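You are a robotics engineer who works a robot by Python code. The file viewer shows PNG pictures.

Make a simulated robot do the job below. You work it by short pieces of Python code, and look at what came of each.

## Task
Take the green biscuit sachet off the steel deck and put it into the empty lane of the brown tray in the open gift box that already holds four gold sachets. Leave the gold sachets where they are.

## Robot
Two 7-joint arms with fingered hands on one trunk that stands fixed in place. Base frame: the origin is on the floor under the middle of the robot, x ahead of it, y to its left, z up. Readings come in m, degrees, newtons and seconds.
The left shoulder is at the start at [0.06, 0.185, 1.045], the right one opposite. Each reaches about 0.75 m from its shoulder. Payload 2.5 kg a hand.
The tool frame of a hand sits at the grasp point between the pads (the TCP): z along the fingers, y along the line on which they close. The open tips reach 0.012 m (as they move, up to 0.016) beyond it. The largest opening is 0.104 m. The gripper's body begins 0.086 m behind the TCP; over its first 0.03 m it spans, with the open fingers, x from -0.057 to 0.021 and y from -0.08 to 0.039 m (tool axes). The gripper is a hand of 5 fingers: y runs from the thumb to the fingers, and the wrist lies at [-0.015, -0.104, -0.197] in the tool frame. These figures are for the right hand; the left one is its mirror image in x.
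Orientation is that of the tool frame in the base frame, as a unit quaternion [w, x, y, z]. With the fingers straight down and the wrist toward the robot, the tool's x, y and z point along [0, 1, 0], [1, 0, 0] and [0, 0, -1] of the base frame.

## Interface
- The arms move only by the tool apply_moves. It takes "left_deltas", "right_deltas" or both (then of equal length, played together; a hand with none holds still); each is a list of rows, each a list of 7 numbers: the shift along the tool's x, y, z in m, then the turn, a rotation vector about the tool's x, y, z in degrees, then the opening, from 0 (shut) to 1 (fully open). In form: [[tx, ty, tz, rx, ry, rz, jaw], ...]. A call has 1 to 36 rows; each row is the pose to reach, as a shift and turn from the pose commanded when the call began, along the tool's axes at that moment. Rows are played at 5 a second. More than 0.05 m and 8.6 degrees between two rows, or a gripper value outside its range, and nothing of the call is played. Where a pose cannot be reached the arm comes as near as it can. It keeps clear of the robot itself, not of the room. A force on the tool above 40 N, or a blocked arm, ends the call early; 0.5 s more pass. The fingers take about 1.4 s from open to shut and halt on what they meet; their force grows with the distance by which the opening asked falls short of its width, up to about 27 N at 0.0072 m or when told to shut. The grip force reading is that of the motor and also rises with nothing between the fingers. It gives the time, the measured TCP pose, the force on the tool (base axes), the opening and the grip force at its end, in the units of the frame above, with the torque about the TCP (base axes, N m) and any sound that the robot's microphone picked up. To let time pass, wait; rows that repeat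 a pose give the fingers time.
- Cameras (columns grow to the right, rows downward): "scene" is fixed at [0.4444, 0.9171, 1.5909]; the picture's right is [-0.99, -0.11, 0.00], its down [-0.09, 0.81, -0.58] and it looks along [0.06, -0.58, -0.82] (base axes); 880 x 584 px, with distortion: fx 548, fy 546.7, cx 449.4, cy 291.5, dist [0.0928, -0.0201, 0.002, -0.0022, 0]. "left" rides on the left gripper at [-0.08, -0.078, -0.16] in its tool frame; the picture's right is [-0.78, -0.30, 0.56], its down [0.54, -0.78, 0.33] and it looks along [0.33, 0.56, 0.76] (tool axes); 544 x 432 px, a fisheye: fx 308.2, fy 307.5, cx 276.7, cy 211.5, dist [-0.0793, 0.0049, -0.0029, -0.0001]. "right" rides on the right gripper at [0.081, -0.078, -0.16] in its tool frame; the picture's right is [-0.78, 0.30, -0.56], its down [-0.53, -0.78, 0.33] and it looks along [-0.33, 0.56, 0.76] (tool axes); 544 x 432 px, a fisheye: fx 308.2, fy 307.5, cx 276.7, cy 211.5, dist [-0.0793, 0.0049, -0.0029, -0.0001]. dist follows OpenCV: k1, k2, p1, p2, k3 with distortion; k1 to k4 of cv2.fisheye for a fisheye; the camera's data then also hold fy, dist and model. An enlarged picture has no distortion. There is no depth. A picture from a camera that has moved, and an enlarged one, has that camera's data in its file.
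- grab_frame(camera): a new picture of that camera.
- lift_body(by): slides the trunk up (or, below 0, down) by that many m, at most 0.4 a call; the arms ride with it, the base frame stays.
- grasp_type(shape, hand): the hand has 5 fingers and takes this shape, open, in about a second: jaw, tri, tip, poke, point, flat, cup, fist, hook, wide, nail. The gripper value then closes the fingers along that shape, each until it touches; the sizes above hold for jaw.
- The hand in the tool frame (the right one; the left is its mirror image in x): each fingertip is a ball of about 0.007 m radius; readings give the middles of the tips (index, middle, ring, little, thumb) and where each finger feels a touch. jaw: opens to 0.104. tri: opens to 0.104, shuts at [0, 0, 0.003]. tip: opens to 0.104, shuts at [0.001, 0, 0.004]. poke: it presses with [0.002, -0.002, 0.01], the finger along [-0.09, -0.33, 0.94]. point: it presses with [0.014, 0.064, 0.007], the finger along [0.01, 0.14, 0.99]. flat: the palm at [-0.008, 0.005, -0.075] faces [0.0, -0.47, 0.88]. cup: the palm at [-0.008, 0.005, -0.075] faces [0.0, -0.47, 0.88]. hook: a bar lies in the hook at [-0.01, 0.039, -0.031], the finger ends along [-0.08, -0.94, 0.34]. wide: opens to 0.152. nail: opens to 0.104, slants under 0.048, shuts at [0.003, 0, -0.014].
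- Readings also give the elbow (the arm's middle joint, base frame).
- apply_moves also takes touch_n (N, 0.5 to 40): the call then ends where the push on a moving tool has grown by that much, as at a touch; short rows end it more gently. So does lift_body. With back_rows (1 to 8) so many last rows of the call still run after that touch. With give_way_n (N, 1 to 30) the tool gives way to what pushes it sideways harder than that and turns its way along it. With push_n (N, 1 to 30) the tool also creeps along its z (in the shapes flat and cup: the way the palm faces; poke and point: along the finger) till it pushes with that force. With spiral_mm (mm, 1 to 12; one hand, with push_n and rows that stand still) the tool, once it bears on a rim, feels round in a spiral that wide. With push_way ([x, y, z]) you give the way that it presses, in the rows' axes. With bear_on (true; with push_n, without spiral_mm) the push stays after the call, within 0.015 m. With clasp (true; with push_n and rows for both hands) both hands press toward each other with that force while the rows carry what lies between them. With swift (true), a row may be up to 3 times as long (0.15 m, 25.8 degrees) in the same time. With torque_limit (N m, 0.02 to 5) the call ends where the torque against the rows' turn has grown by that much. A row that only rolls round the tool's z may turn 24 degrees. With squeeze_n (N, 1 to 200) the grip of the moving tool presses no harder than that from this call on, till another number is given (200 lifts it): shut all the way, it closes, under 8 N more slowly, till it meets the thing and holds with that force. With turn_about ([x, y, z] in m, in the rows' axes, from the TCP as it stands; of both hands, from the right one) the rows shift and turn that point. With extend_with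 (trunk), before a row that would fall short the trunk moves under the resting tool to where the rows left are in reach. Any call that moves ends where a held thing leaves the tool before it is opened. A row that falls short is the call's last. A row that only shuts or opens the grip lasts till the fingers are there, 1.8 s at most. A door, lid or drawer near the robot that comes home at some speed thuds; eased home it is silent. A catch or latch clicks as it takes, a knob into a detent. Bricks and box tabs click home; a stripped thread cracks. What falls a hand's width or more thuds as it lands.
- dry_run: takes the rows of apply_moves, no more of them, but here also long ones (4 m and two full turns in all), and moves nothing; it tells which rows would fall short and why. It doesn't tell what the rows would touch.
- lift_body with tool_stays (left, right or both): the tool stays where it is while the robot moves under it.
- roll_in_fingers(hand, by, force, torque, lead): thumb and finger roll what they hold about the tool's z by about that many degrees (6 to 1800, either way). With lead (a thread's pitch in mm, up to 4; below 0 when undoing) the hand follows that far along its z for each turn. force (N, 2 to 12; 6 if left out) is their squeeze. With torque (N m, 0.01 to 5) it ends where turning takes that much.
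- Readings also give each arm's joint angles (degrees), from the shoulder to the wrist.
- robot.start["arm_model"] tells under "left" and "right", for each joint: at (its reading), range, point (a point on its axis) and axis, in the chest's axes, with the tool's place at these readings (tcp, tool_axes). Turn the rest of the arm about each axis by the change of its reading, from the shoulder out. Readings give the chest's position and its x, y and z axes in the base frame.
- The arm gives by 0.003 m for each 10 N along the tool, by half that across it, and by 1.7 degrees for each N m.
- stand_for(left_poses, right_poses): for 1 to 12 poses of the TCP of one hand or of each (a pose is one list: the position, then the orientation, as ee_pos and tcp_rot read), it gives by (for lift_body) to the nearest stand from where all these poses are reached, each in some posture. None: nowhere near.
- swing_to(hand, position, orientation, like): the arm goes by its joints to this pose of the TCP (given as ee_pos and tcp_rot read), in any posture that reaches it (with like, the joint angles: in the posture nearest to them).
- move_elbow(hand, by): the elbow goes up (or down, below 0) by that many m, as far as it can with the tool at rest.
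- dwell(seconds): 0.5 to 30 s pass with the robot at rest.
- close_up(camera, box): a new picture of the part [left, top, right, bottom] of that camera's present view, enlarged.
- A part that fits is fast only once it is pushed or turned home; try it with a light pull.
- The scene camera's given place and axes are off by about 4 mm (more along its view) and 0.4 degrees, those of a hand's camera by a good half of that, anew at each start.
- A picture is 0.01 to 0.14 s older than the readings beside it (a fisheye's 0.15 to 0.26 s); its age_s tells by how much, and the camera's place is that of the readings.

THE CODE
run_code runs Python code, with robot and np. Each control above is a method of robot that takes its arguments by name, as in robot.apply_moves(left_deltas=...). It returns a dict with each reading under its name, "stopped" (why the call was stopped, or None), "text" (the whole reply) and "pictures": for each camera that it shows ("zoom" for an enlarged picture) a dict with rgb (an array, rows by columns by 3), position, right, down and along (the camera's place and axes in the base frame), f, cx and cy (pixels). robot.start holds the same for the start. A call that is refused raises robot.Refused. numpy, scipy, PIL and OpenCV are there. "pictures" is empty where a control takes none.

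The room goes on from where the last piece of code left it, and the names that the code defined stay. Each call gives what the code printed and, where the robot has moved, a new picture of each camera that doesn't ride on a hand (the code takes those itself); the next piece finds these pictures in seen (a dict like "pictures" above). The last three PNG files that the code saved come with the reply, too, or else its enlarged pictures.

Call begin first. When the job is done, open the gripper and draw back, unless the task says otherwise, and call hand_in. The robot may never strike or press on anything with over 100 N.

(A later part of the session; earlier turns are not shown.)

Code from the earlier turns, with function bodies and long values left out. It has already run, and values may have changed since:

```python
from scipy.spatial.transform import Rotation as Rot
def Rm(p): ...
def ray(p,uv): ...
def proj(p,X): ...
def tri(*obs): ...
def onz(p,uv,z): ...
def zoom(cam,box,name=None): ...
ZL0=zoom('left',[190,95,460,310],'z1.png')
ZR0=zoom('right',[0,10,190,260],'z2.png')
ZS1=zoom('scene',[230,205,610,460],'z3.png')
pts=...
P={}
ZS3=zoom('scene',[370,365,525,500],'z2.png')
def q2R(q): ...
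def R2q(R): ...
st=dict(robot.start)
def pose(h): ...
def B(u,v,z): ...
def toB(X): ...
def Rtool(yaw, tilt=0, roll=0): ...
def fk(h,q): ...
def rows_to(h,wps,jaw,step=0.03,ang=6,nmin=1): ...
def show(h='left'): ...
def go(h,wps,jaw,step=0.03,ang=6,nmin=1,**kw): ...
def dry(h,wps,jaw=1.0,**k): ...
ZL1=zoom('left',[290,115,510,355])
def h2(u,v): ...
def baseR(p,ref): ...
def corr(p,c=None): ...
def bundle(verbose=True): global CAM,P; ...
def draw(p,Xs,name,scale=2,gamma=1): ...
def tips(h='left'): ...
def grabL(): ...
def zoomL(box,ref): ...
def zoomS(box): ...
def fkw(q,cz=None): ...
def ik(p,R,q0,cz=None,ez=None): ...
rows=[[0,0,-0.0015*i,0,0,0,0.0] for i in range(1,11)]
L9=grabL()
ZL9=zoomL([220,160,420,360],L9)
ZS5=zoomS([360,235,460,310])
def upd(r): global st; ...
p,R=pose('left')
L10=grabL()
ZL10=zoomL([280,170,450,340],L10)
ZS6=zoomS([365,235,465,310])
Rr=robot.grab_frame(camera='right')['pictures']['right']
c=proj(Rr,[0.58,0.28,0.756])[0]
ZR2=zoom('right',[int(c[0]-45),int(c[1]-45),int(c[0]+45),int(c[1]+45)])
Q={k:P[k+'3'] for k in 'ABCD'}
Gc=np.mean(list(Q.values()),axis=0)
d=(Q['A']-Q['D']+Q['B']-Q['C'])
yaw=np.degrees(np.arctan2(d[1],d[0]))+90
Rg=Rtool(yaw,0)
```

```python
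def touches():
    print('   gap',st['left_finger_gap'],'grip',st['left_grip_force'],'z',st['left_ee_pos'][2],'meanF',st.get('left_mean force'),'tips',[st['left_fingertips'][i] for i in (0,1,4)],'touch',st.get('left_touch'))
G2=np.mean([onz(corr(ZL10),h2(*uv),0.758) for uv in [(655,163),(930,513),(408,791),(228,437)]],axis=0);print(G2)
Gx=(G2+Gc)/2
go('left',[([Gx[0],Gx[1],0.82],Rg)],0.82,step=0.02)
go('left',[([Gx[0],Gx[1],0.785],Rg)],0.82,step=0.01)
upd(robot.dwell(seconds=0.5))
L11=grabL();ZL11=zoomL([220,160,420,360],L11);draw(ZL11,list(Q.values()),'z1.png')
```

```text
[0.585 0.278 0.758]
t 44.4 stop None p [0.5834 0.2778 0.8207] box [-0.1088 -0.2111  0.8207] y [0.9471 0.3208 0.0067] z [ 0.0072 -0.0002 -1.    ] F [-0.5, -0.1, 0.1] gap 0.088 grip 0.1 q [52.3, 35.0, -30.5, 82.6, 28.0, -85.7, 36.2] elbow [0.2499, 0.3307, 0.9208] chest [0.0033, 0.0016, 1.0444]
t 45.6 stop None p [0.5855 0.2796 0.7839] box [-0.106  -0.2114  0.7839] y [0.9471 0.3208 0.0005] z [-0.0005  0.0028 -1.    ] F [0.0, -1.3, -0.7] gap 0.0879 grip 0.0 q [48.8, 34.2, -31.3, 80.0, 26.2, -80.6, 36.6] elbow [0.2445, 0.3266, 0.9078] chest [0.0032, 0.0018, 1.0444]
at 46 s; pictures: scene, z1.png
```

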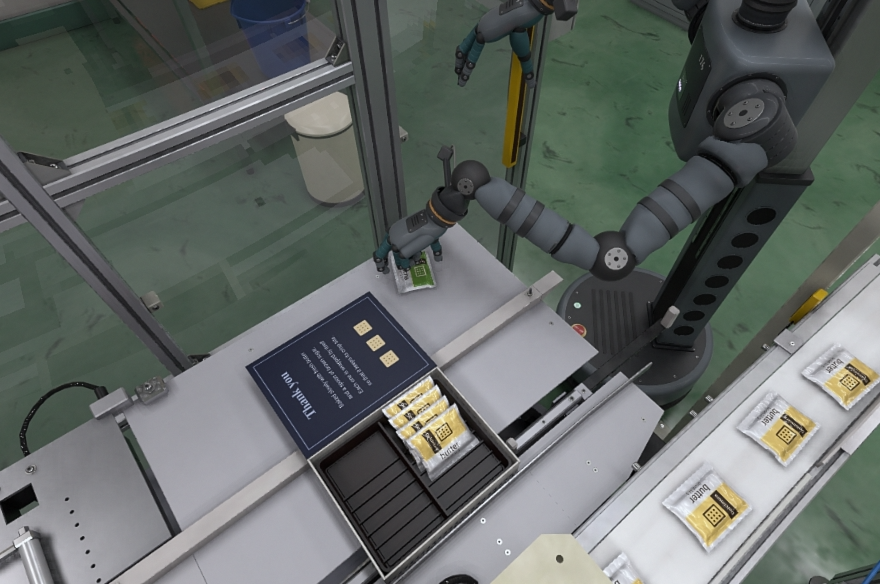

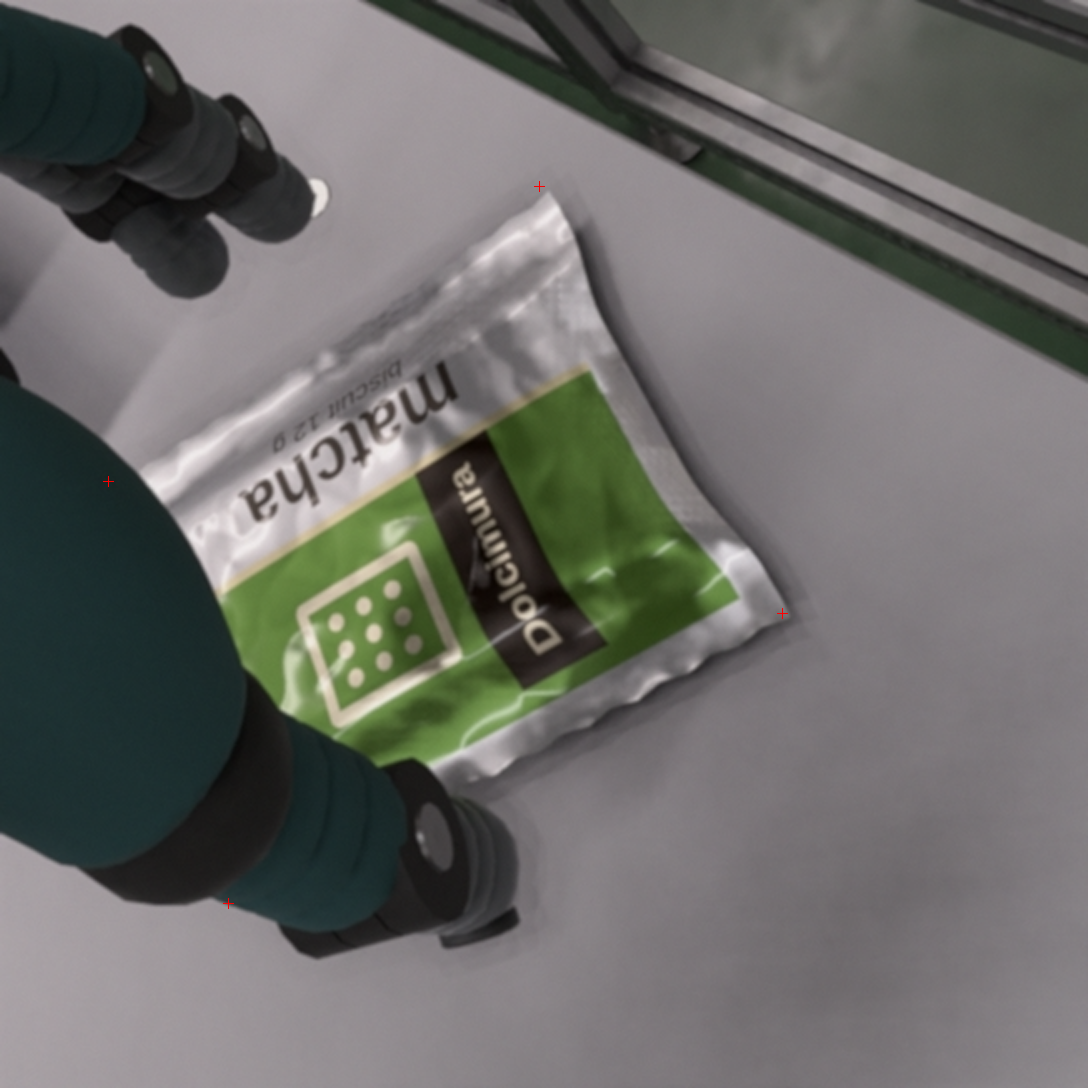

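```python
go('left',[([Gx[0],Gx[1],0.769],Rg)],0.82,step=0.005,touch_n=3)
rows=[[0,0,0.001*i,0,0,0,0.82] for i in range(1,13)]
upd(robot.apply_moves(left_deltas=rows,touch_n=2));show();touches()
for j in (0.75,0.71,0.67,0.63):
    upd(robot.apply_moves(left_deltas=[[0,0,0,0,0,0,j]]*4,squeeze_n=1.5));print(j,st['stopped']);touches()
upd(robot.dwell(seconds=0.6));touches()
L12=grabL();ZL12=zoomL([220,160,420,360],L12);draw(ZL12,list(Q.values()),'z1.png')
ZS5=zoomS([365,235,465,310]);draw(ZS5,[],'z2.png',1)
```

```text
t 47.4 stop None p [0.585  0.2783 0.7698] box [-0.1073 -0.2119  0.7698] y [0.9475 0.3197 0.0021] z [ 0.0007  0.0044 -1.    ] F [0.3, -0.5, 0.5] gap 0.0879 grip 0.0 q [47.2, 33.7, -31.6, 79.2, 25.2, -78.5, 37.1] elbow [0.2412, 0.3242, 0.9] chest [0.0031, 0.0017, 1.0444]
t 50.0 stop stopped in row 10 (left hand): the force on the tool changed by as much as was asked; the commanded pose now lies on the row's line, as far along as the tool got p [0.5847 0.2774 0.7614] box [-0.1081 -0.2123  0.7614] y [0.9471 0.3208 0.0021] z [ 0.0007  0.0044 -1.    ] F [0.2, 0.7, 0.4] gap 0.0878 grip 0.1 q [46.5, 33.6, -31.7, 78.7, 24.8, -77.5, 37.3] elbow [0.2373, 0.3254, 0.8971] chest [0.003, 0.0017, 1.0444]
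   gap 0.0878 grip 0.1 z 0.7614 meanF None tips [[-0.0086, 0.05, 0.0034], [0.0092, 0.0496, 0.004], [-0.0006, -0.0512, 0.0024]] touch [None, [0.0113, 0.0519, 0.0122], None, None, None]
0.75 None
   gap 0.0801 grip 0.1 z 0.7616 meanF [-0.1, -0.15, 0.16] tips [[-0.0091, 0.0458, 0.004], [0.0079, 0.0459, 0.004], [0.0, -0.0464, 0.0024]] touch None
0.71 None
   gap 0.0753 grip 0.2 z 0.7616 meanF [0.11, 0.08, 0.07] tips [[-0.0073, 0.0432, 0.0041], [0.0094, 0.044, 0.0044], [-0.0001, -0.0449, 0.0029]] touch None
0.67 None
   gap 0.0713 grip 1.8 z 0.7616 meanF [0.0, 0.25, 0.28] tips [[-0.0079, 0.0424, 0.0041], [0.009, 0.0423, 0.004], [0.0, -0.0423, 0.0028]] touch [[-0.0083, 0.0362, 0.0068], [0.0106, 0.0366, 0.0073], None, None, [0.0004, -0.0375, 0.0068]]
0.63 None
   gap 0.0689 grip 1.6 z 0.7617 meanF [-0.29, 0.17, 0.41] tips [[-0.0076, 0.0407, 0.0031], [0.0096, 0.0411, 0.0047], [0.0, -0.0423, 0.0028]] touch [[-0.0083, 0.035, 0.0065], [0.0093, 0.0369, 0.0074], None, None, [0.0, -0.0367, 0.0065]]
   gap 0.067 grip 1.5 z 0.7618 meanF [0.24, 0.08, 0.56] tips [[-0.0076, 0.0407, 0.0031], [0.0095, 0.0401, 0.004], [0.0007, -0.043, 0.0032]] touch [[-0.0075, 0.0354, 0.0066], [0.0091, 0.035, 0.007], None, None, [0.0007, -0.0368, 0.0061]]
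at 58 s; pictures: scene, z1.png, z2.png
```

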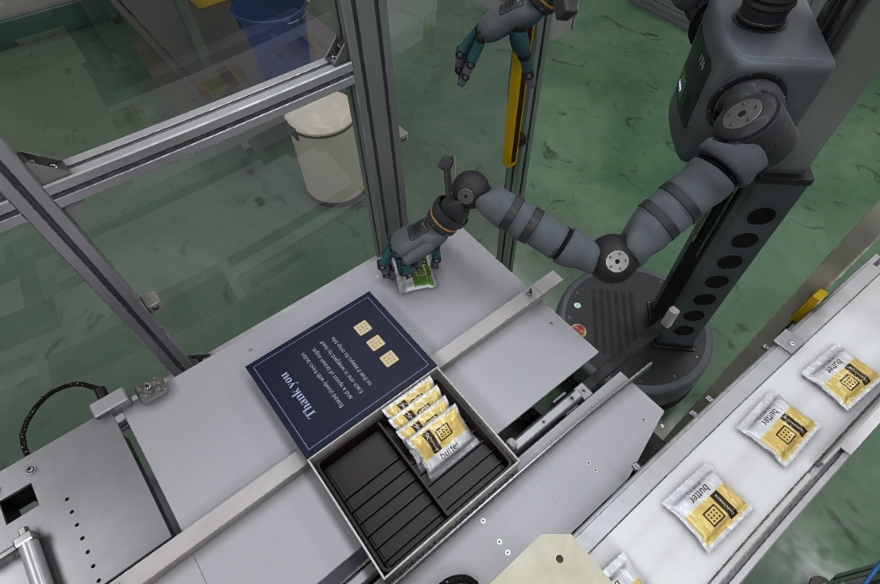

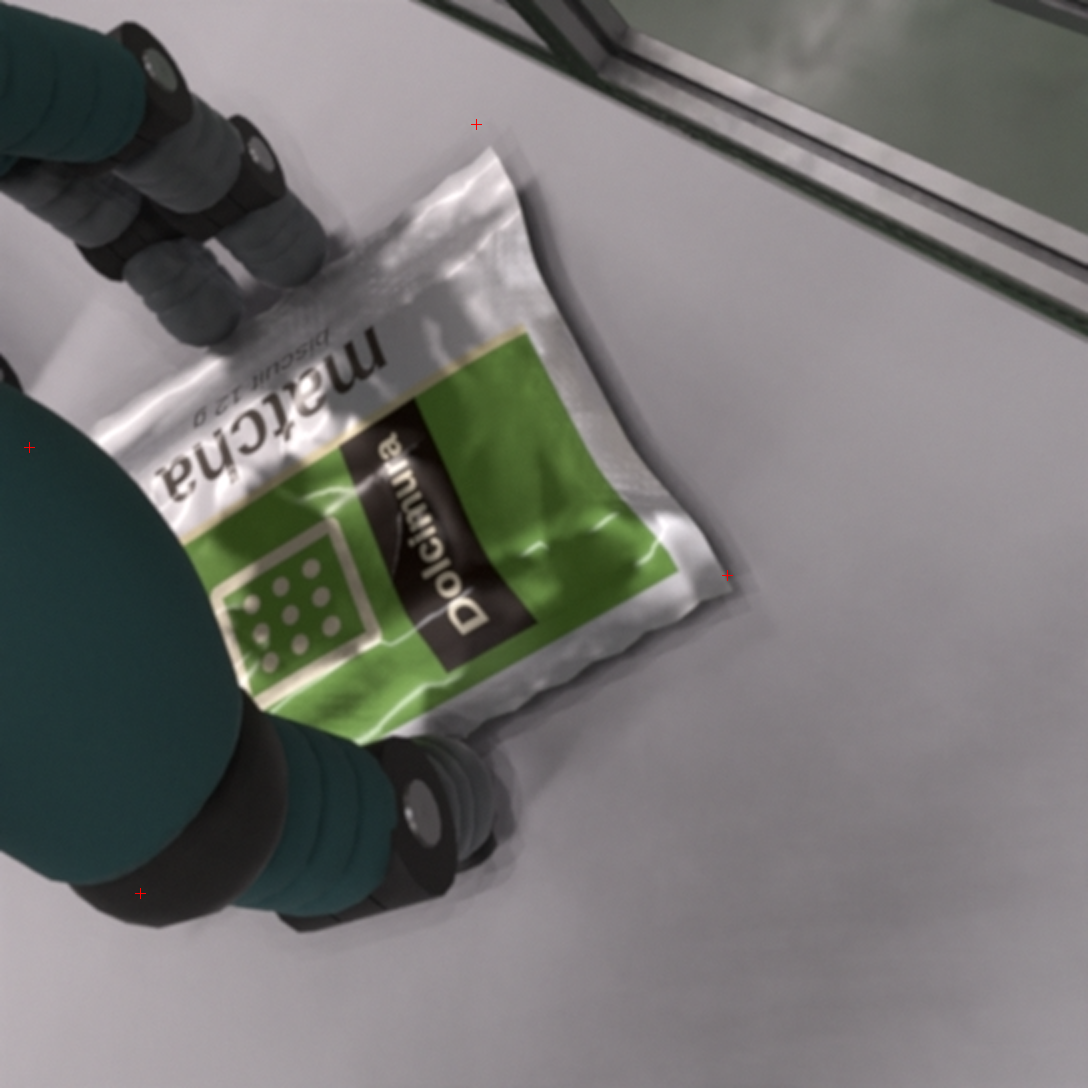

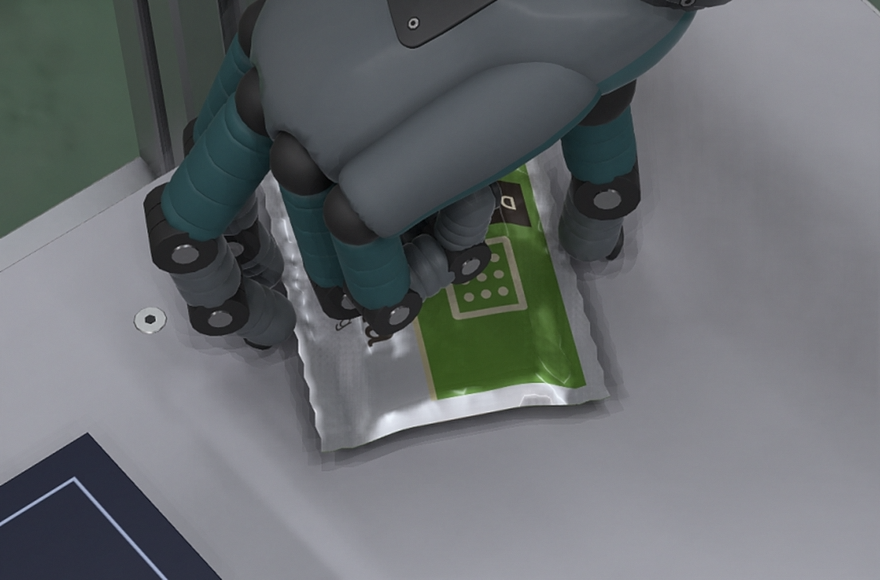

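```python
rows=[[0,0,-0.002*i,0,0,0,0.63] for i in range(1,9)]
upd(robot.apply_moves(left_deltas=rows));show();touches()
upd(robot.dwell(seconds=0.5));touches()
L12=grabL();ZL12=zoomL([220,160,420,360],L12);draw(ZL12,[],'z1.png')
ZS5=zoomS([365,235,465,310]);draw(ZS5,[],'z2.png',1)
```

```text
t 58.8 stop stopped in row 5 (left hand): the held thing left the tool; the commanded pose is now the measured one p [0.5856 0.2773 0.7672] box [-0.1076 -0.2131  0.7672] y [0.9471 0.3208 0.0021] z [ 0.0007  0.0044 -1.    ] F [-0.4, -0.3, -0.4] gap 0.0646 grip 0.1 q [46.9, 33.8, -31.5, 79.3, 25.1, -78.4, 37.1] elbow [0.24, 0.3272, 0.9006] chest [0.0032, 0.0017, 1.0444]
   gap 0.0646 grip 0.1 z 0.7672 meanF None tips [[-0.008, 0.0396, 0.0044], [0.0088, 0.0389, 0.0042], [0.0002, -0.0415, 0.0023]] touch None
   gap 0.0646 grip 0.1 z 0.7672 meanF [-0.16, -0.27, 0.44] tips [[-0.008, 0.0396, 0.0044], [0.0088, 0.0389, 0.0042], [0.0002, -0.0415, 0.0023]] touch None
at 59 s; pictures: scene, z1.png, z2.png
```

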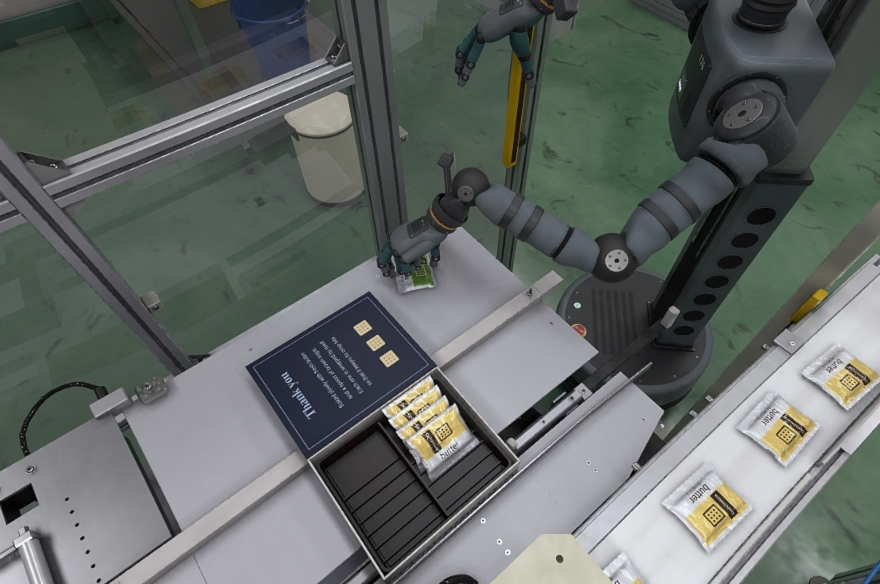

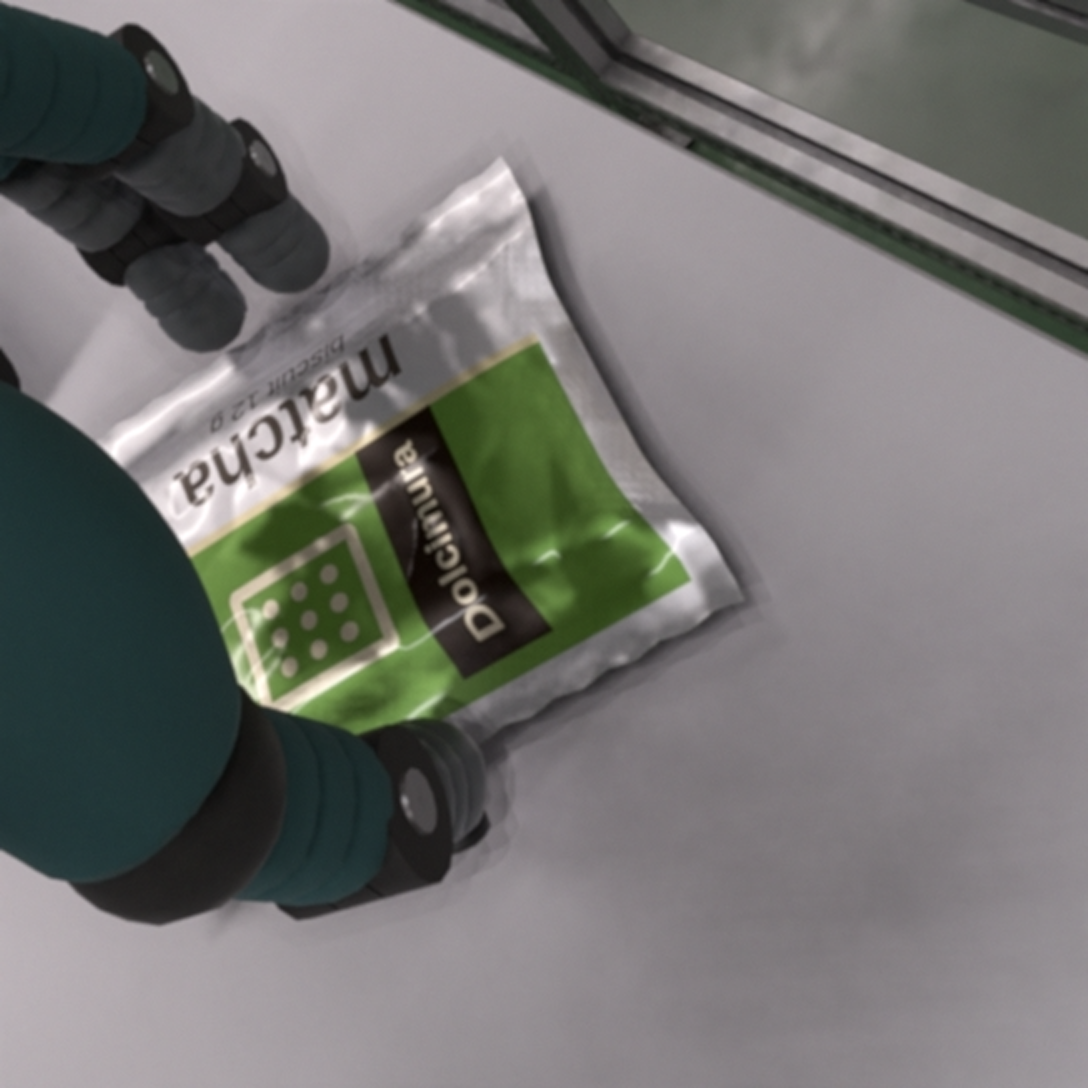

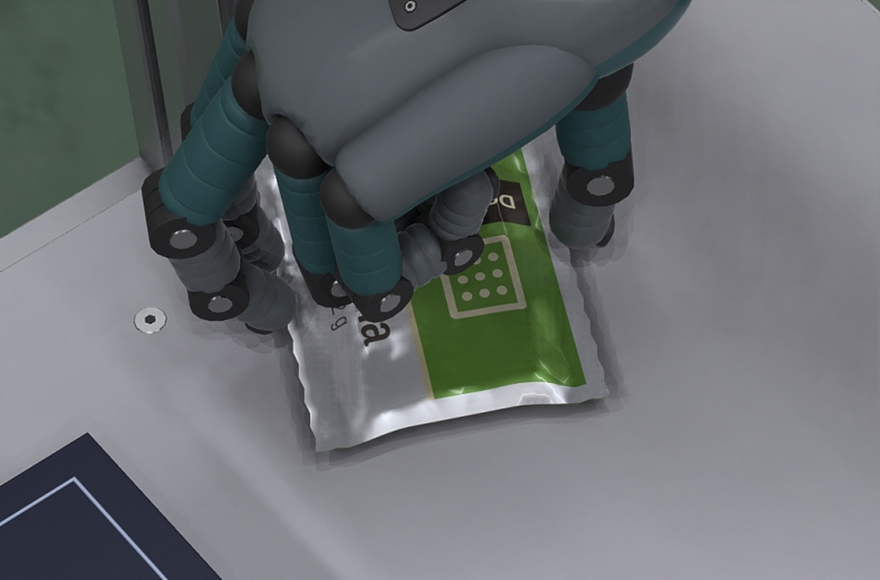

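```python
c1=onz(corr(ZS1),(505,26),0.7522);c2=onz(corr(ZS1),(843,334),0.7515);c3=onz(corr(ZL0),(496,78),0.7522)
print(toB(c1),toB(c2),toB(c3),toB(tri((corr(ZS1),(505,26)),(corr(ZL0),(496,78)),(corr(ZR0),(389,507)))[0]))
print('rail',toB(onz(corr(ZS1),(740,149),0.773)),toB(onz(corr(ZS1),(764,169),0.773)))
qc=np.array(st['left_joint angles'])
for hd in (30,45):
 for t in (60,75,85):
  for ez in (0.80,0.86,0.92):
    p=B(-0.265,-0.15,0.755);R=Rtool(hd,t)
    q,e,el=ik(p,R,np.array([20,30,-60,90,60,-60,50.]),1.0445,ez);print(hd,t,ez,q.round(0),round(e,2),el,toB(el))
a=zoomS([430,195,620,400]);draw(a,[],'z1.png',1)
```

```text
[-0.2559 -0.2824  0.7522] [-0.2545  0.1304  0.7515] [-0.257  -0.2834  0.7522] [-0.2565 -0.2829  0.7519]
rail [-0.3069 -0.0364  0.773 ] [-0.3074 -0.0094  0.773 ]
30 60 0.8 [ -3.  28. -46. 109. -81. -80.  95.] 0.0 [0.0602 0.3006 0.8   ] [-0.4627  0.1749  0.8   ]
30 60 0.86 [  33.   40.  -92.  109.  -57. -111.  107.] 0.0 [0.1783 0.3433 0.86  ] [-0.3489  0.1216  0.86  ]
30 60 0.92 [  37.   40.  -98.  110.  -54. -114.  109.] 0.9 [0.1906 0.3434 0.8685] [-0.3402  0.113   0.8685]
30 75 0.8 [  3.  28. -55.  94. -94. -90. 109.] 0.0 [0.083  0.2983 0.8   ] [-0.4481  0.1572  0.8   ]
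30 75 0.86 [  29.   35.  -93.   94.  -71. -114.  112.] 0.24 [0.1726 0.3231 0.8411] [-0.3672  0.1113  0.8411]
30 75 0.92 [  30.   35.  -93.   94.  -71. -114.  112.] 1.0 [0.1733 0.324  0.8421] [-0.3661  0.1115  0.8421]
30 85 0.8 [  9.  27. -62.  82. -99. -98. 116.] 0.0 [0.1062 0.2911 0.8   ] [-0.4368  0.1357  0.8   ]
30 85 0.86 [  25.   31.  -88.   82.  -82. -114.  116.] 0.38 [0.1624 0.306  0.8254] [-0.3865  0.1064  0.8254]
30 85 0.92 [  25.   31.  -88.   82.  -82. -114.  116.] 1.04 [0.1629 0.3069 0.8261] [-0.3855  0.1067  0.8261]
45 60 0.8 [  13.   24.  -62.  101.  -73. -105.   92.] 0.0 [0.128  0.2786 0.8   ] [-0.4302  0.1114  0.8   ]
45 60 0.86 [  23.   28.  -73.  101.  -64. -114.   96.] 0.44 [0.1604 0.2927 0.8176] [-0.3974  0.0985  0.8176]
45 60 0.92 [  23.   28.  -74.  101.  -64. -114.   96.] 1.07 [0.1608 0.2936 0.8183] [-0.3964  0.0989  0.8183]
45 75 0.8 [  16.   22.  -68.   85.  -83. -110.  102.] 0.0 [0.1397 0.269  0.8   ] [-0.4287  0.0964  0.8   ]
45 75 0.86 [  20.   23.  -74.   85.  -79. -114.  102.] 0.43 [0.1538 0.2745 0.8071] [-0.4149  0.0902  0.8071]
45 75 0.92 [  20.   24.  -74.   86.  -78. -114.  102.] 0.93 [0.1541 0.2752 0.8075] [-0.4141  0.0905  0.8075]
45 85 0.8 [  19.   19.  -71.   73.  -88. -114.  108.] 0.01 [0.1491 0.2566 0.7993] [-0.4308  0.081   0.7993]
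45 85 0.86 [  19.   20.  -71.   73.  -88. -114.  108.] 0.42 [0.1494 0.2573 0.7996] [-0.4301  0.0813  0.7996]
45 85 0.92 [  19.   20.  -72.   73.  -88. -114.  108.] 0.85 [0.1496 0.258  0.7999] [-0.4295  0.0816  0.7999]
at 59 s; pictures: z1.png
```

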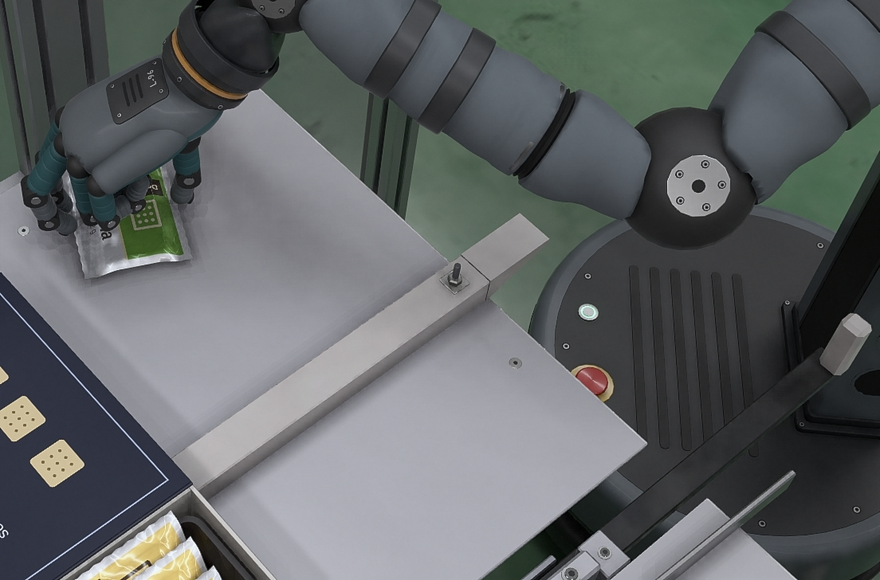

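```python
peg1=tri((corr(ZS3),(714,330)),(corr(ZL1),h2(305,868)));print(toB(peg1[0]),peg1[1])
peg=onz(corr(a),(853,323),peg1[0][2]);print('peg',peg,toB(peg))
def segd(P_,a_,b_):
    t=np.clip((P_-a_)@(b_-a_)/((b_-a_)@(b_-a_)),0,1);return np.linalg.norm(P_-a_-t*(b_-a_))
railend=B(-0.307,-0.022,0.772)
for cz in (1.045,1.10,1.15):
 for hd in (25,35,45):
  for t in (60,70,80):
    p=B(-0.265,-0.15,0.755);R=Rtool(hd,t)
    q,e,el=ik(p,R,np.array([20,30,-60,90,-60,-100,100.]),cz,1.0)
    o=fkw(q,cz)[2]
    q2,e2,el2=ik(p,R,q,cz,0.7)
    print(cz,hd,t,q.round(0),round(e,1),'elbow',toB(el).round(3),'peg',round(min(segd(peg,o[3],o[5]),segd(peg,o[1],o[3])),3),'rail',round(segd(railend,o[3],o[5]),3),'| low',toB(el2).round(3),q2[5].round())
```

```text
[-0.0194  0.1589  0.7756] [0.0011, 0.0011]
peg [0.1109 0.3302 0.7756] [-0.4058  0.16    0.7756]
1.045 25 60 [  46.   43. -109.  112.  -50. -114.  116.] 2.1 elbow [-0.322  0.11   0.892] peg 0.134 rail 0.114 | low [-0.582  0.168  0.788] -44.0
1.045 25 70 [  38.   40. -104.  102.  -63. -114.  116.] 2.0 elbow [-0.341  0.113  0.868] peg 0.111 rail 0.111 | low [-0.579  0.161  0.785] -50.0
1.045 25 80 [  31.   36.  -98.   91.  -74. -114.  118.] 2.0 elbow [-0.36   0.113  0.848] peg 0.093 rail 0.113 | low [-0.573  0.145  0.781] -60.0
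1.045 35 60 [  32.   37.  -89.  107.  -57. -114.  105.] 2.3 elbow [-0.356  0.112  0.852] peg 0.102 rail 0.12 | low [-0.562  0.145  0.78 ] -62.0
1.045 35 70 [  28.   34.  -88.   98.  -68. -114.  107.] 2.0 elbow [-0.372  0.109  0.837] peg 0.087 rail 0.12 | low [-0.561  0.139  0.779] -65.0
1.045 35 80 [  24.   30.  -85.   86.  -78. -114.  111.] 1.9 elbow [-0.389  0.104  0.824] peg 0.076 rail 0.124 | low [-0.557  0.125  0.777] -72.0
1.045 45 60 [  23.   28.  -74.  101.  -64. -114.   96.] 1.9 elbow [-0.395  0.099  0.82 ] peg 0.076 rail 0.13 | low [-0.55   0.113  0.775] -76.0
1.045 45 70 [  21.   25.  -75.   91.  -73. -114.  100.] 1.7 elbow [-0.407  0.094  0.812] peg 0.075 rail 0.133 | low [-0.549  0.108  0.775] -78.0
1.045 45 80 [  20.   22.  -74.   80.  -83. -114.  105.] 1.5 elbow [-0.421  0.087  0.805] peg 0.08 rail 0.137 | low [-0.545  0.095  0.774] -83.0
1.1 25 60 [  43.   36. -114.   98.  -47. -114.  126.] 1.2 elbow [-0.337  0.088  0.927] peg 0.157 rail 0.125 | low [-0.577  0.159  0.839] -48.0
1.1 25 70 [  34.   33. -106.   86.  -60. -114.  126.] 1.3 elbow [-0.361  0.094  0.901] peg 0.134 rail 0.121 | low [-0.571  0.145  0.836] -57.0
1.1 25 80 [  28.   28.  -99.   72.  -71. -114.  130.] 1.3 elbow [-0.388  0.092  0.879] peg 0.118 rail 0.123 | low [-0.56   0.121  0.831] -70.0
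1.1 35 60 [  32.   32.  -95.   93.  -52. -114.  117.] 1.4 elbow [-0.368  0.093  0.895] peg 0.14 rail 0.132 | low [-0.559  0.137  0.833] -64.0
1.1 35 70 [  27.   27.  -92.   81.  -64. -114.  119.] 1.3 elbow [-0.391  0.09   0.878] peg 0.124 rail 0.132 | low [-0.555  0.123  0.831] -71.0
1.1 35 80 [  23.   22.  -87.   67.  -75. -114.  123.] 1.2 elbow [-0.416  0.081  0.862] peg 0.118 rail 0.136 | low [-0.547  0.1    0.829] -80.0
1.1 45 60 [  24.   24.  -80.   87.  -59. -114.  109.] 1.3 elbow [-0.404  0.084  0.869] peg 0.121 rail 0.142 | low [-0.548  0.105  0.83 ] -78.0
1.1 45 70 [  21.   20.  -78.   75.  -69. -114.  113.] 1.1 elbow [-0.423  0.075  0.859] peg 0.12 rail 0.146 | low [-0.544  0.091  0.829] -83.0
1.1 45 80 [  19.   14.  -74.   59.  -79. -114.  119.] 0.8 elbow [-0.446  0.06   0.85 ] peg 0.131 rail 0.152 | low [-0.537  0.068  0.831] -90.0
1.15 25 60 [  42.   28. -121.   82.  -39. -114.  138.] 0.6 elbow [-0.355  0.059  0.96 ] peg 0.182 rail 0.136 | low [-0.569  0.141  0.885] -53.0
1.15 25 70 [  33.   24. -113.   68.  -51. -114.  139.] 0.8 elbow [-0.385  0.065  0.933] peg 0.163 rail 0.133 | low [-0.558  0.12   0.881] -65.0
1.15 25 80 [  26.   17. -105.   48.  -60. -114.  144.] 0.8 elbow [-0.423  0.056  0.911] peg 0.158 rail 0.137 | low [-0.54   0.084  0.88 ] -81.0
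1.15 35 60 [  34.   25. -104.   78.  -44. -114.  130.] 0.8 elbow [-0.381  0.064  0.936] peg 0.18 rail 0.147 | low [-0.553  0.119  0.881] -67.0
1.15 35 70 [  28.   19.  -99.   62.  -55. -114.  132.] 0.8 elbow [-0.412  0.059  0.917] peg 0.168 rail 0.147 | low [-0.546  0.096  0.879] -77.0
1.15 35 80 [  24.   10.  -95.   41.  -62. -114.  140.] 0.5 elbow [-0.45   0.037  0.903] peg 0.178 rail 0.156 | low [-0.531  0.057  0.882] -90.0
1.15 45 60 [  27.   19.  -89.   71.  -49. -114.  123.] 0.8 elbow [-0.413  0.057  0.916] peg 0.175 rail 0.159 | low [-0.543  0.086  0.879] -80.0
1.15 45 70 [  24.   12.  -86.   54.  -58. -114.  128.] 0.6 elbow [-0.442  0.041  0.905] peg 0.18 rail 0.164 | low [-0.537  0.062  0.881] -88.0
1.15 45 80 [  25.   -3.  -96.   20.  -49. -114.  145.] 1.9 elbow [-0.489 -0.011  0.906] peg 0.229 rail 0.185 | low [-0.523  0.019  0.891] -99.0
at 59 s; pictures: none, as the robot has not moved
```

```python
upd(robot.apply_moves(left_deltas=[[0,0,0,0,0,0,0.82]]*3));touches()
p,R=pose('left')
rows=[[0,-0.0005,0.001*i,0,0,0,0.82] for i in range(1,10)]
upd(robot.apply_moves(left_deltas=rows,touch_n=2));show();touches()
for j in (0.73,0.67):
    upd(robot.apply_moves(left_deltas=[[0,0,0,0,0,0,j]]*4,squeeze_n=1.2));print(j,st['stopped']);touches()
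p,R=pose('left')
pe=B(-0.247,-0.15,p[2])
pa=p+(pe-p)*0.35
go('left',[(pa,Rtool(28,0))],0.67,step=0.004,ang=1);touches()
upd(robot.dwell(seconds=0.5));touches()
L12=grabL();ZL12=zoomL([220,160,420,360],L12);draw(ZL12,[],'z1.png')
ZS5=zoomS([380,230,500,320]);draw(ZS5,[],'z2.png',1)
```

```text
gap 0.0842 grip 0.1 z 0.7672 meanF [0.32, 0.09, 0.01] tips [[-0.0081, 0.049, 0.0037], [0.0089, 0.0496, 0.0039], [-0.0006, -0.0512, 0.0031]] touch None
t 62.7 stop stopped in row 9 (left hand): the force on the tool changed by as much as was asked; the commanded pose now lies on the row's line, as far along as the tool got p [0.5839 0.2779 0.7614] box [-0.1083 -0.2114  0.7614] y [0.9471 0.3208 0.0021] z [ 0.0007  0.0044 -1.    ] F [-0.6, 1.0, 1.6] gap 0.0842 grip 0.1 q [46.2, 33.7, -31.5, 79.1, 24.7, -77.6, 37.3] elbow [0.2369, 0.3292, 0.8997] chest [0.0029, 0.0017, 1.0444]
   gap 0.0842 grip 0.1 z 0.7614 meanF None tips [[-0.0081, 0.049, 0.0037], [0.0089, 0.0496, 0.0039], [-0.0006, -0.0512, 0.0031]] touch [None, [0.0115, 0.0517, 0.0117], None, None, None]
0.73 None
   gap 0.0757 grip 0.0 z 0.7614 meanF [0.21, 0.01, 0.49] tips [[-0.0081, 0.045, 0.0036], [0.0091, 0.0451, 0.0037], [0.0003, -0.0451, 0.0022]] touch [None, [0.0129, 0.0454, 0.0113], None, None, None]
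0.67 None
   gap 0.069 grip 0.4 z 0.7614 meanF [0.01, -0.13, 0.7] tips [[-0.0077, 0.0411, 0.0047], [0.0091, 0.0428, 0.004], [0.0, -0.0431, 0.003]] touch [[-0.0078, 0.0361, 0.006], [0.0123, 0.0392, 0.0103], None, None, [0.0002, -0.0372, 0.0058]]
t 68.9 stop None p [0.5337 0.2579 0.7621] box [-0.158  -0.1901  0.7621] y [0.8851 0.4654 0.0038] z [ 0.0045 -0.0004 -1.    ] F [-0.1, 0.0, 2.0] gap 0.0676 grip 0.2 q [38.5, 35.1, -30.5, 95.8, 18.2, -89.8, 52.2] elbow [0.2161, 0.3329, 0.8759] chest [0.0027, 0.0015, 1.0444]
   gap 0.0676 grip 0.2 z 0.7621 meanF None tips [[-0.0077, 0.0411, 0.0047], [0.0091, 0.0428, 0.004], [0.0, -0.0431, 0.003]] touch [[-0.0082, 0.0349, 0.0065], [0.0113, 0.0414, 0.0104], None, None, [-0.0003, -0.0368, 0.0061]]
   gap 0.0676 grip 0.7 z 0.7621 meanF [0.1, -0.25, 1.31] tips [[-0.0077, 0.0411, 0.0047], [0.0091, 0.0428, 0.004], [0.0, -0.0431, 0.003]] touch [[-0.0075, 0.0349, 0.0059], [0.0115, 0.0406, 0.0106], None, None, [0.0001, -0.0368, 0.0055]]
at 69 s; pictures: scene, z1.png, z2.png
```

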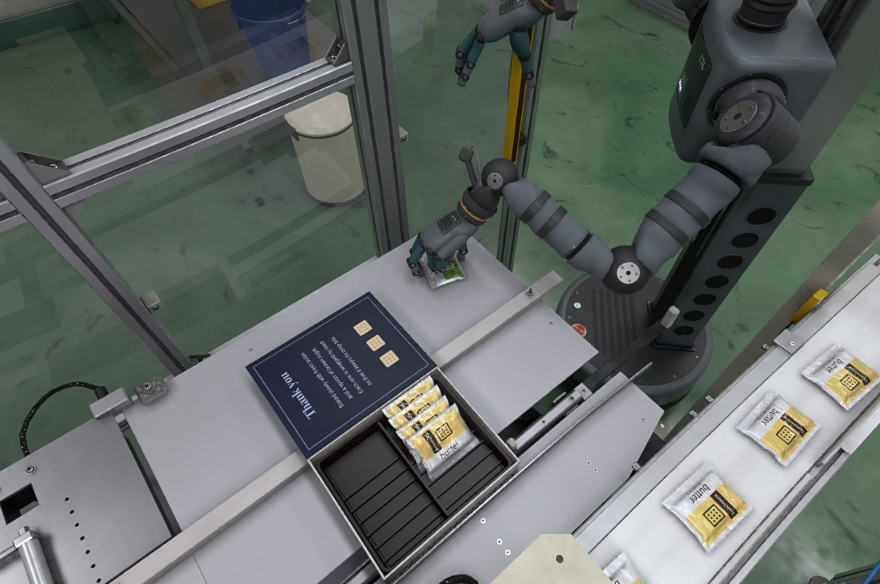

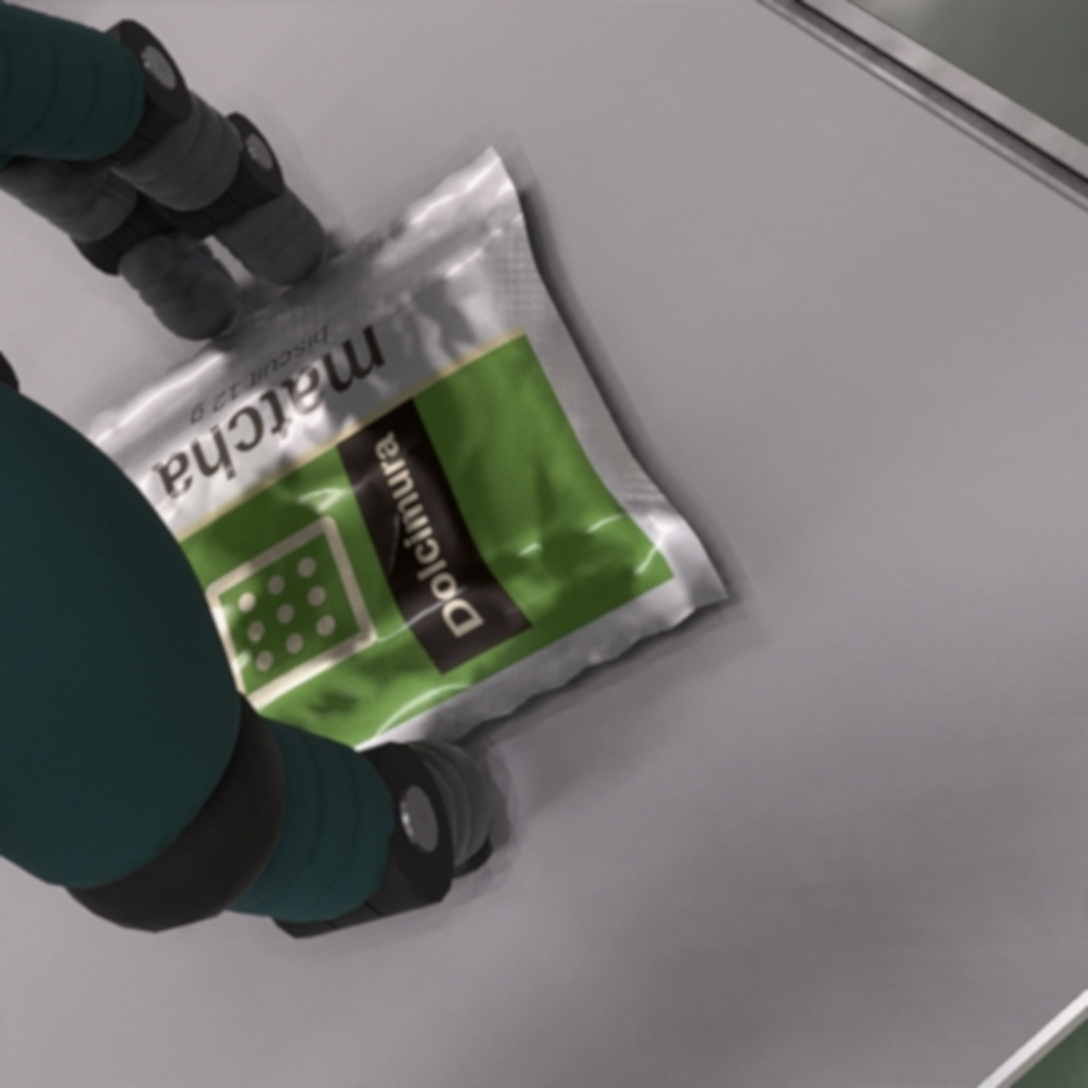

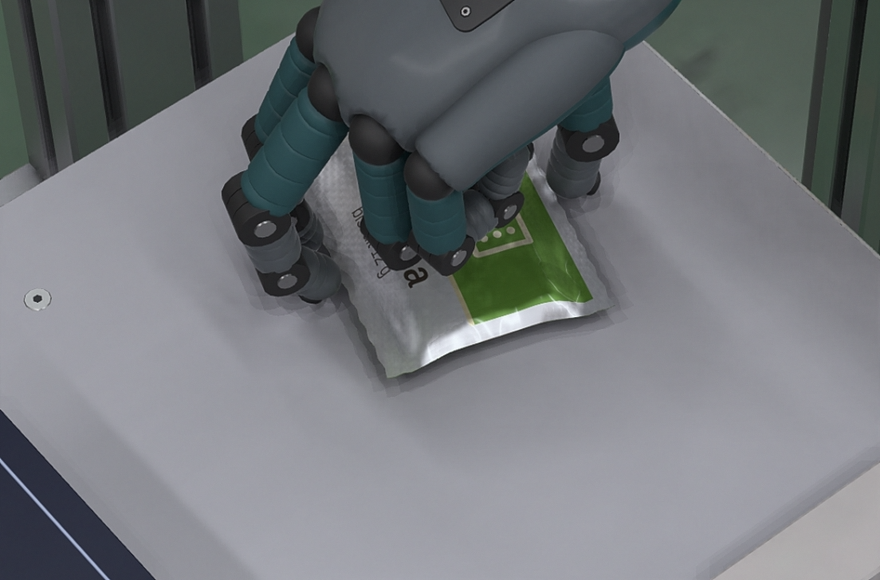

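```python
def predict(h,wps,n=10,cz=None):
    q=np.array(st[h+'_joint angles'],float);pp,Rp=pose(h)
    off=fkw(q)[0]-pp
    for p,R in wps:
        rv=Rot.from_matrix(Rp.T@R).as_rotvec()
        for i in range(1,n+1):
            s=i/n;q,e,el=ik(pp+(np.array(p)-pp)*s+off,Rp@Rot.from_rotvec(rv*s).as_matrix(),q,cz)
        o=fkw(q,cz)[2]
        print(q.round(0),round(e,1),'elbow',toB(el).round(3),'peg',round(min(segd(peg,o[3],o[5]),segd(peg,o[1],o[3])),3),'rail',round(segd(railend,o[3],o[5]),3))
        pp,Rp=np.array(p),R
pb=B(-0.205,-0.168,0.7618);pe=B(-0.247,-0.15,0.7618)
predict('left',[(pb,Rtool(40,0)),(pe,Rtool(45,0))])
r=dry('left',[(pb,Rtool(40,0)),(pe,Rtool(45,0))],0.67,step=0.01)
if 'every row' in r['text']:
    go('left',[(pb,Rtool(40,0))],0.67,step=0.004,ang=1);touches()
```

```text
[  34.   33.  -31.  107.   11. -105.   66.] 0.0 elbow [-0.346  0.091  0.861] peg 0.125 rail 0.129
[  30.   33.  -33.  117.    8. -114.   74.] 0.0 elbow [-0.356  0.099  0.851] peg 0.109 rail 0.132
every row is in reach
left fingertips at the last pose, as now bent (base frame): [[0.478, 0.247, 0.757], [0.466, 0.26, 0.757], [0.42, 0.236, 0.817], [0.412, 0.243, 0.823], [0.413, 0.193, 0.758]]
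t 72.5 stop None p [0.4844 0.2405 0.7616] box [-0.2051 -0.1675  0.7616] y [0.7638 0.6455 0.0035] z [ 0.0045  0.0001 -1.    ] F [0.9, 0.1, 1.1] gap 0.0676 grip 0.7 q [33.2, 32.9, -30.9, 107.8, 10.2, -104.7, 66.5] elbow [0.1995, 0.323, 0.8595] chest [0.0033, 0.0018, 1.0458]
   gap 0.0676 grip 0.7 z 0.7616 meanF None tips [[-0.0077, 0.0411, 0.0047], [0.0091, 0.0428, 0.004], [0.0, -0.0431, 0.003]] touch [[-0.0074, 0.0346, 0.0061], [0.0128, 0.0408, 0.0103], None, None, [0.0002, -0.0376, 0.0055]]
at 73 s; pictures: scene
```

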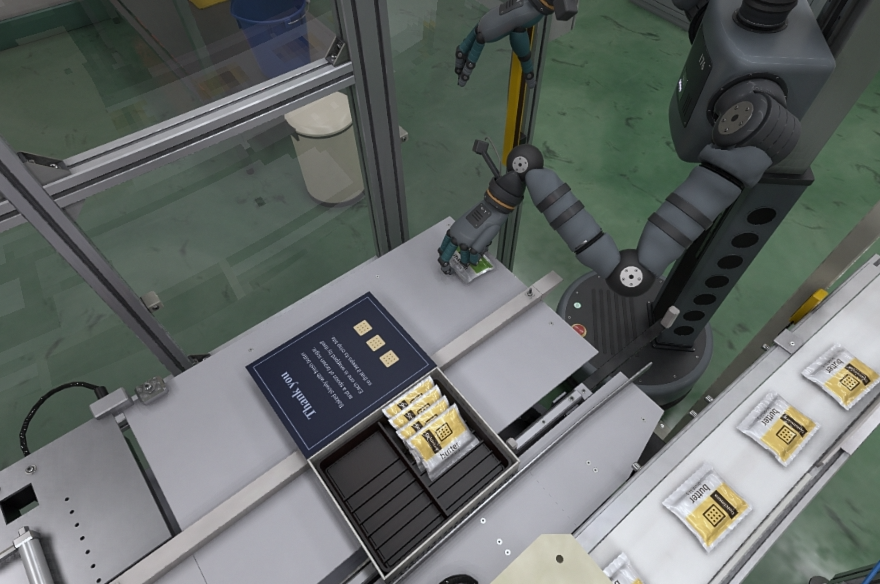

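```python
go('left',[(B(-0.2455,-0.16,0.7616),Rtool(45,0))],0.67,step=0.003,ang=1);touches()
upd(robot.dwell(seconds=0.5));touches()
L13=grabL();ZL13=zoomL([220,160,440,380],L13)
edge=[B(-0.256,v,0.752) for v in np.arange(-0.28,-0.05,0.02)]
draw(ZL13,edge,'z1.png')
ZS7=zoomS([430,215,530,290]);draw(ZS7,edge,'z2.png',1)
```

```text
t 75.6 stop None p [0.4507 0.2168 0.7622] box [-0.2457 -0.1604  0.7622] y [0.7075 0.7068 0.0029] z [-0.0003  0.0045 -1.    ] F [-0.1, -0.5, 1.8] gap 0.0676 grip 0.8 q [30.6, 30.1, -33.1, 115.0, 5.4, -113.9, 72.7] elbow [0.1994, 0.3111, 0.8445] chest [0.0032, 0.0017, 1.0458]
   gap 0.0676 grip 0.8 z 0.7622 meanF None tips [[-0.0077, 0.0411, 0.0047], [0.0091, 0.0428, 0.004], [0.0, -0.0431, 0.003]] touch [[-0.0081, 0.0353, 0.0055], [0.0127, 0.0426, 0.0114], None, None, [0.0003, -0.0367, 0.0064]]
   gap 0.0677 grip 0.4 z 0.7622 meanF [0.2, -0.18, 2.18] tips [[-0.0077, 0.0411, 0.0047], [0.0087, 0.0418, 0.0032], [0.0, -0.0431, 0.003]] touch [[-0.0089, 0.0348, 0.0062], [0.0114, 0.0404, 0.0109], None, None, [0.0001, -0.0362, 0.0062]]
at 76 s; pictures: scene, z1.png, z2.png
```

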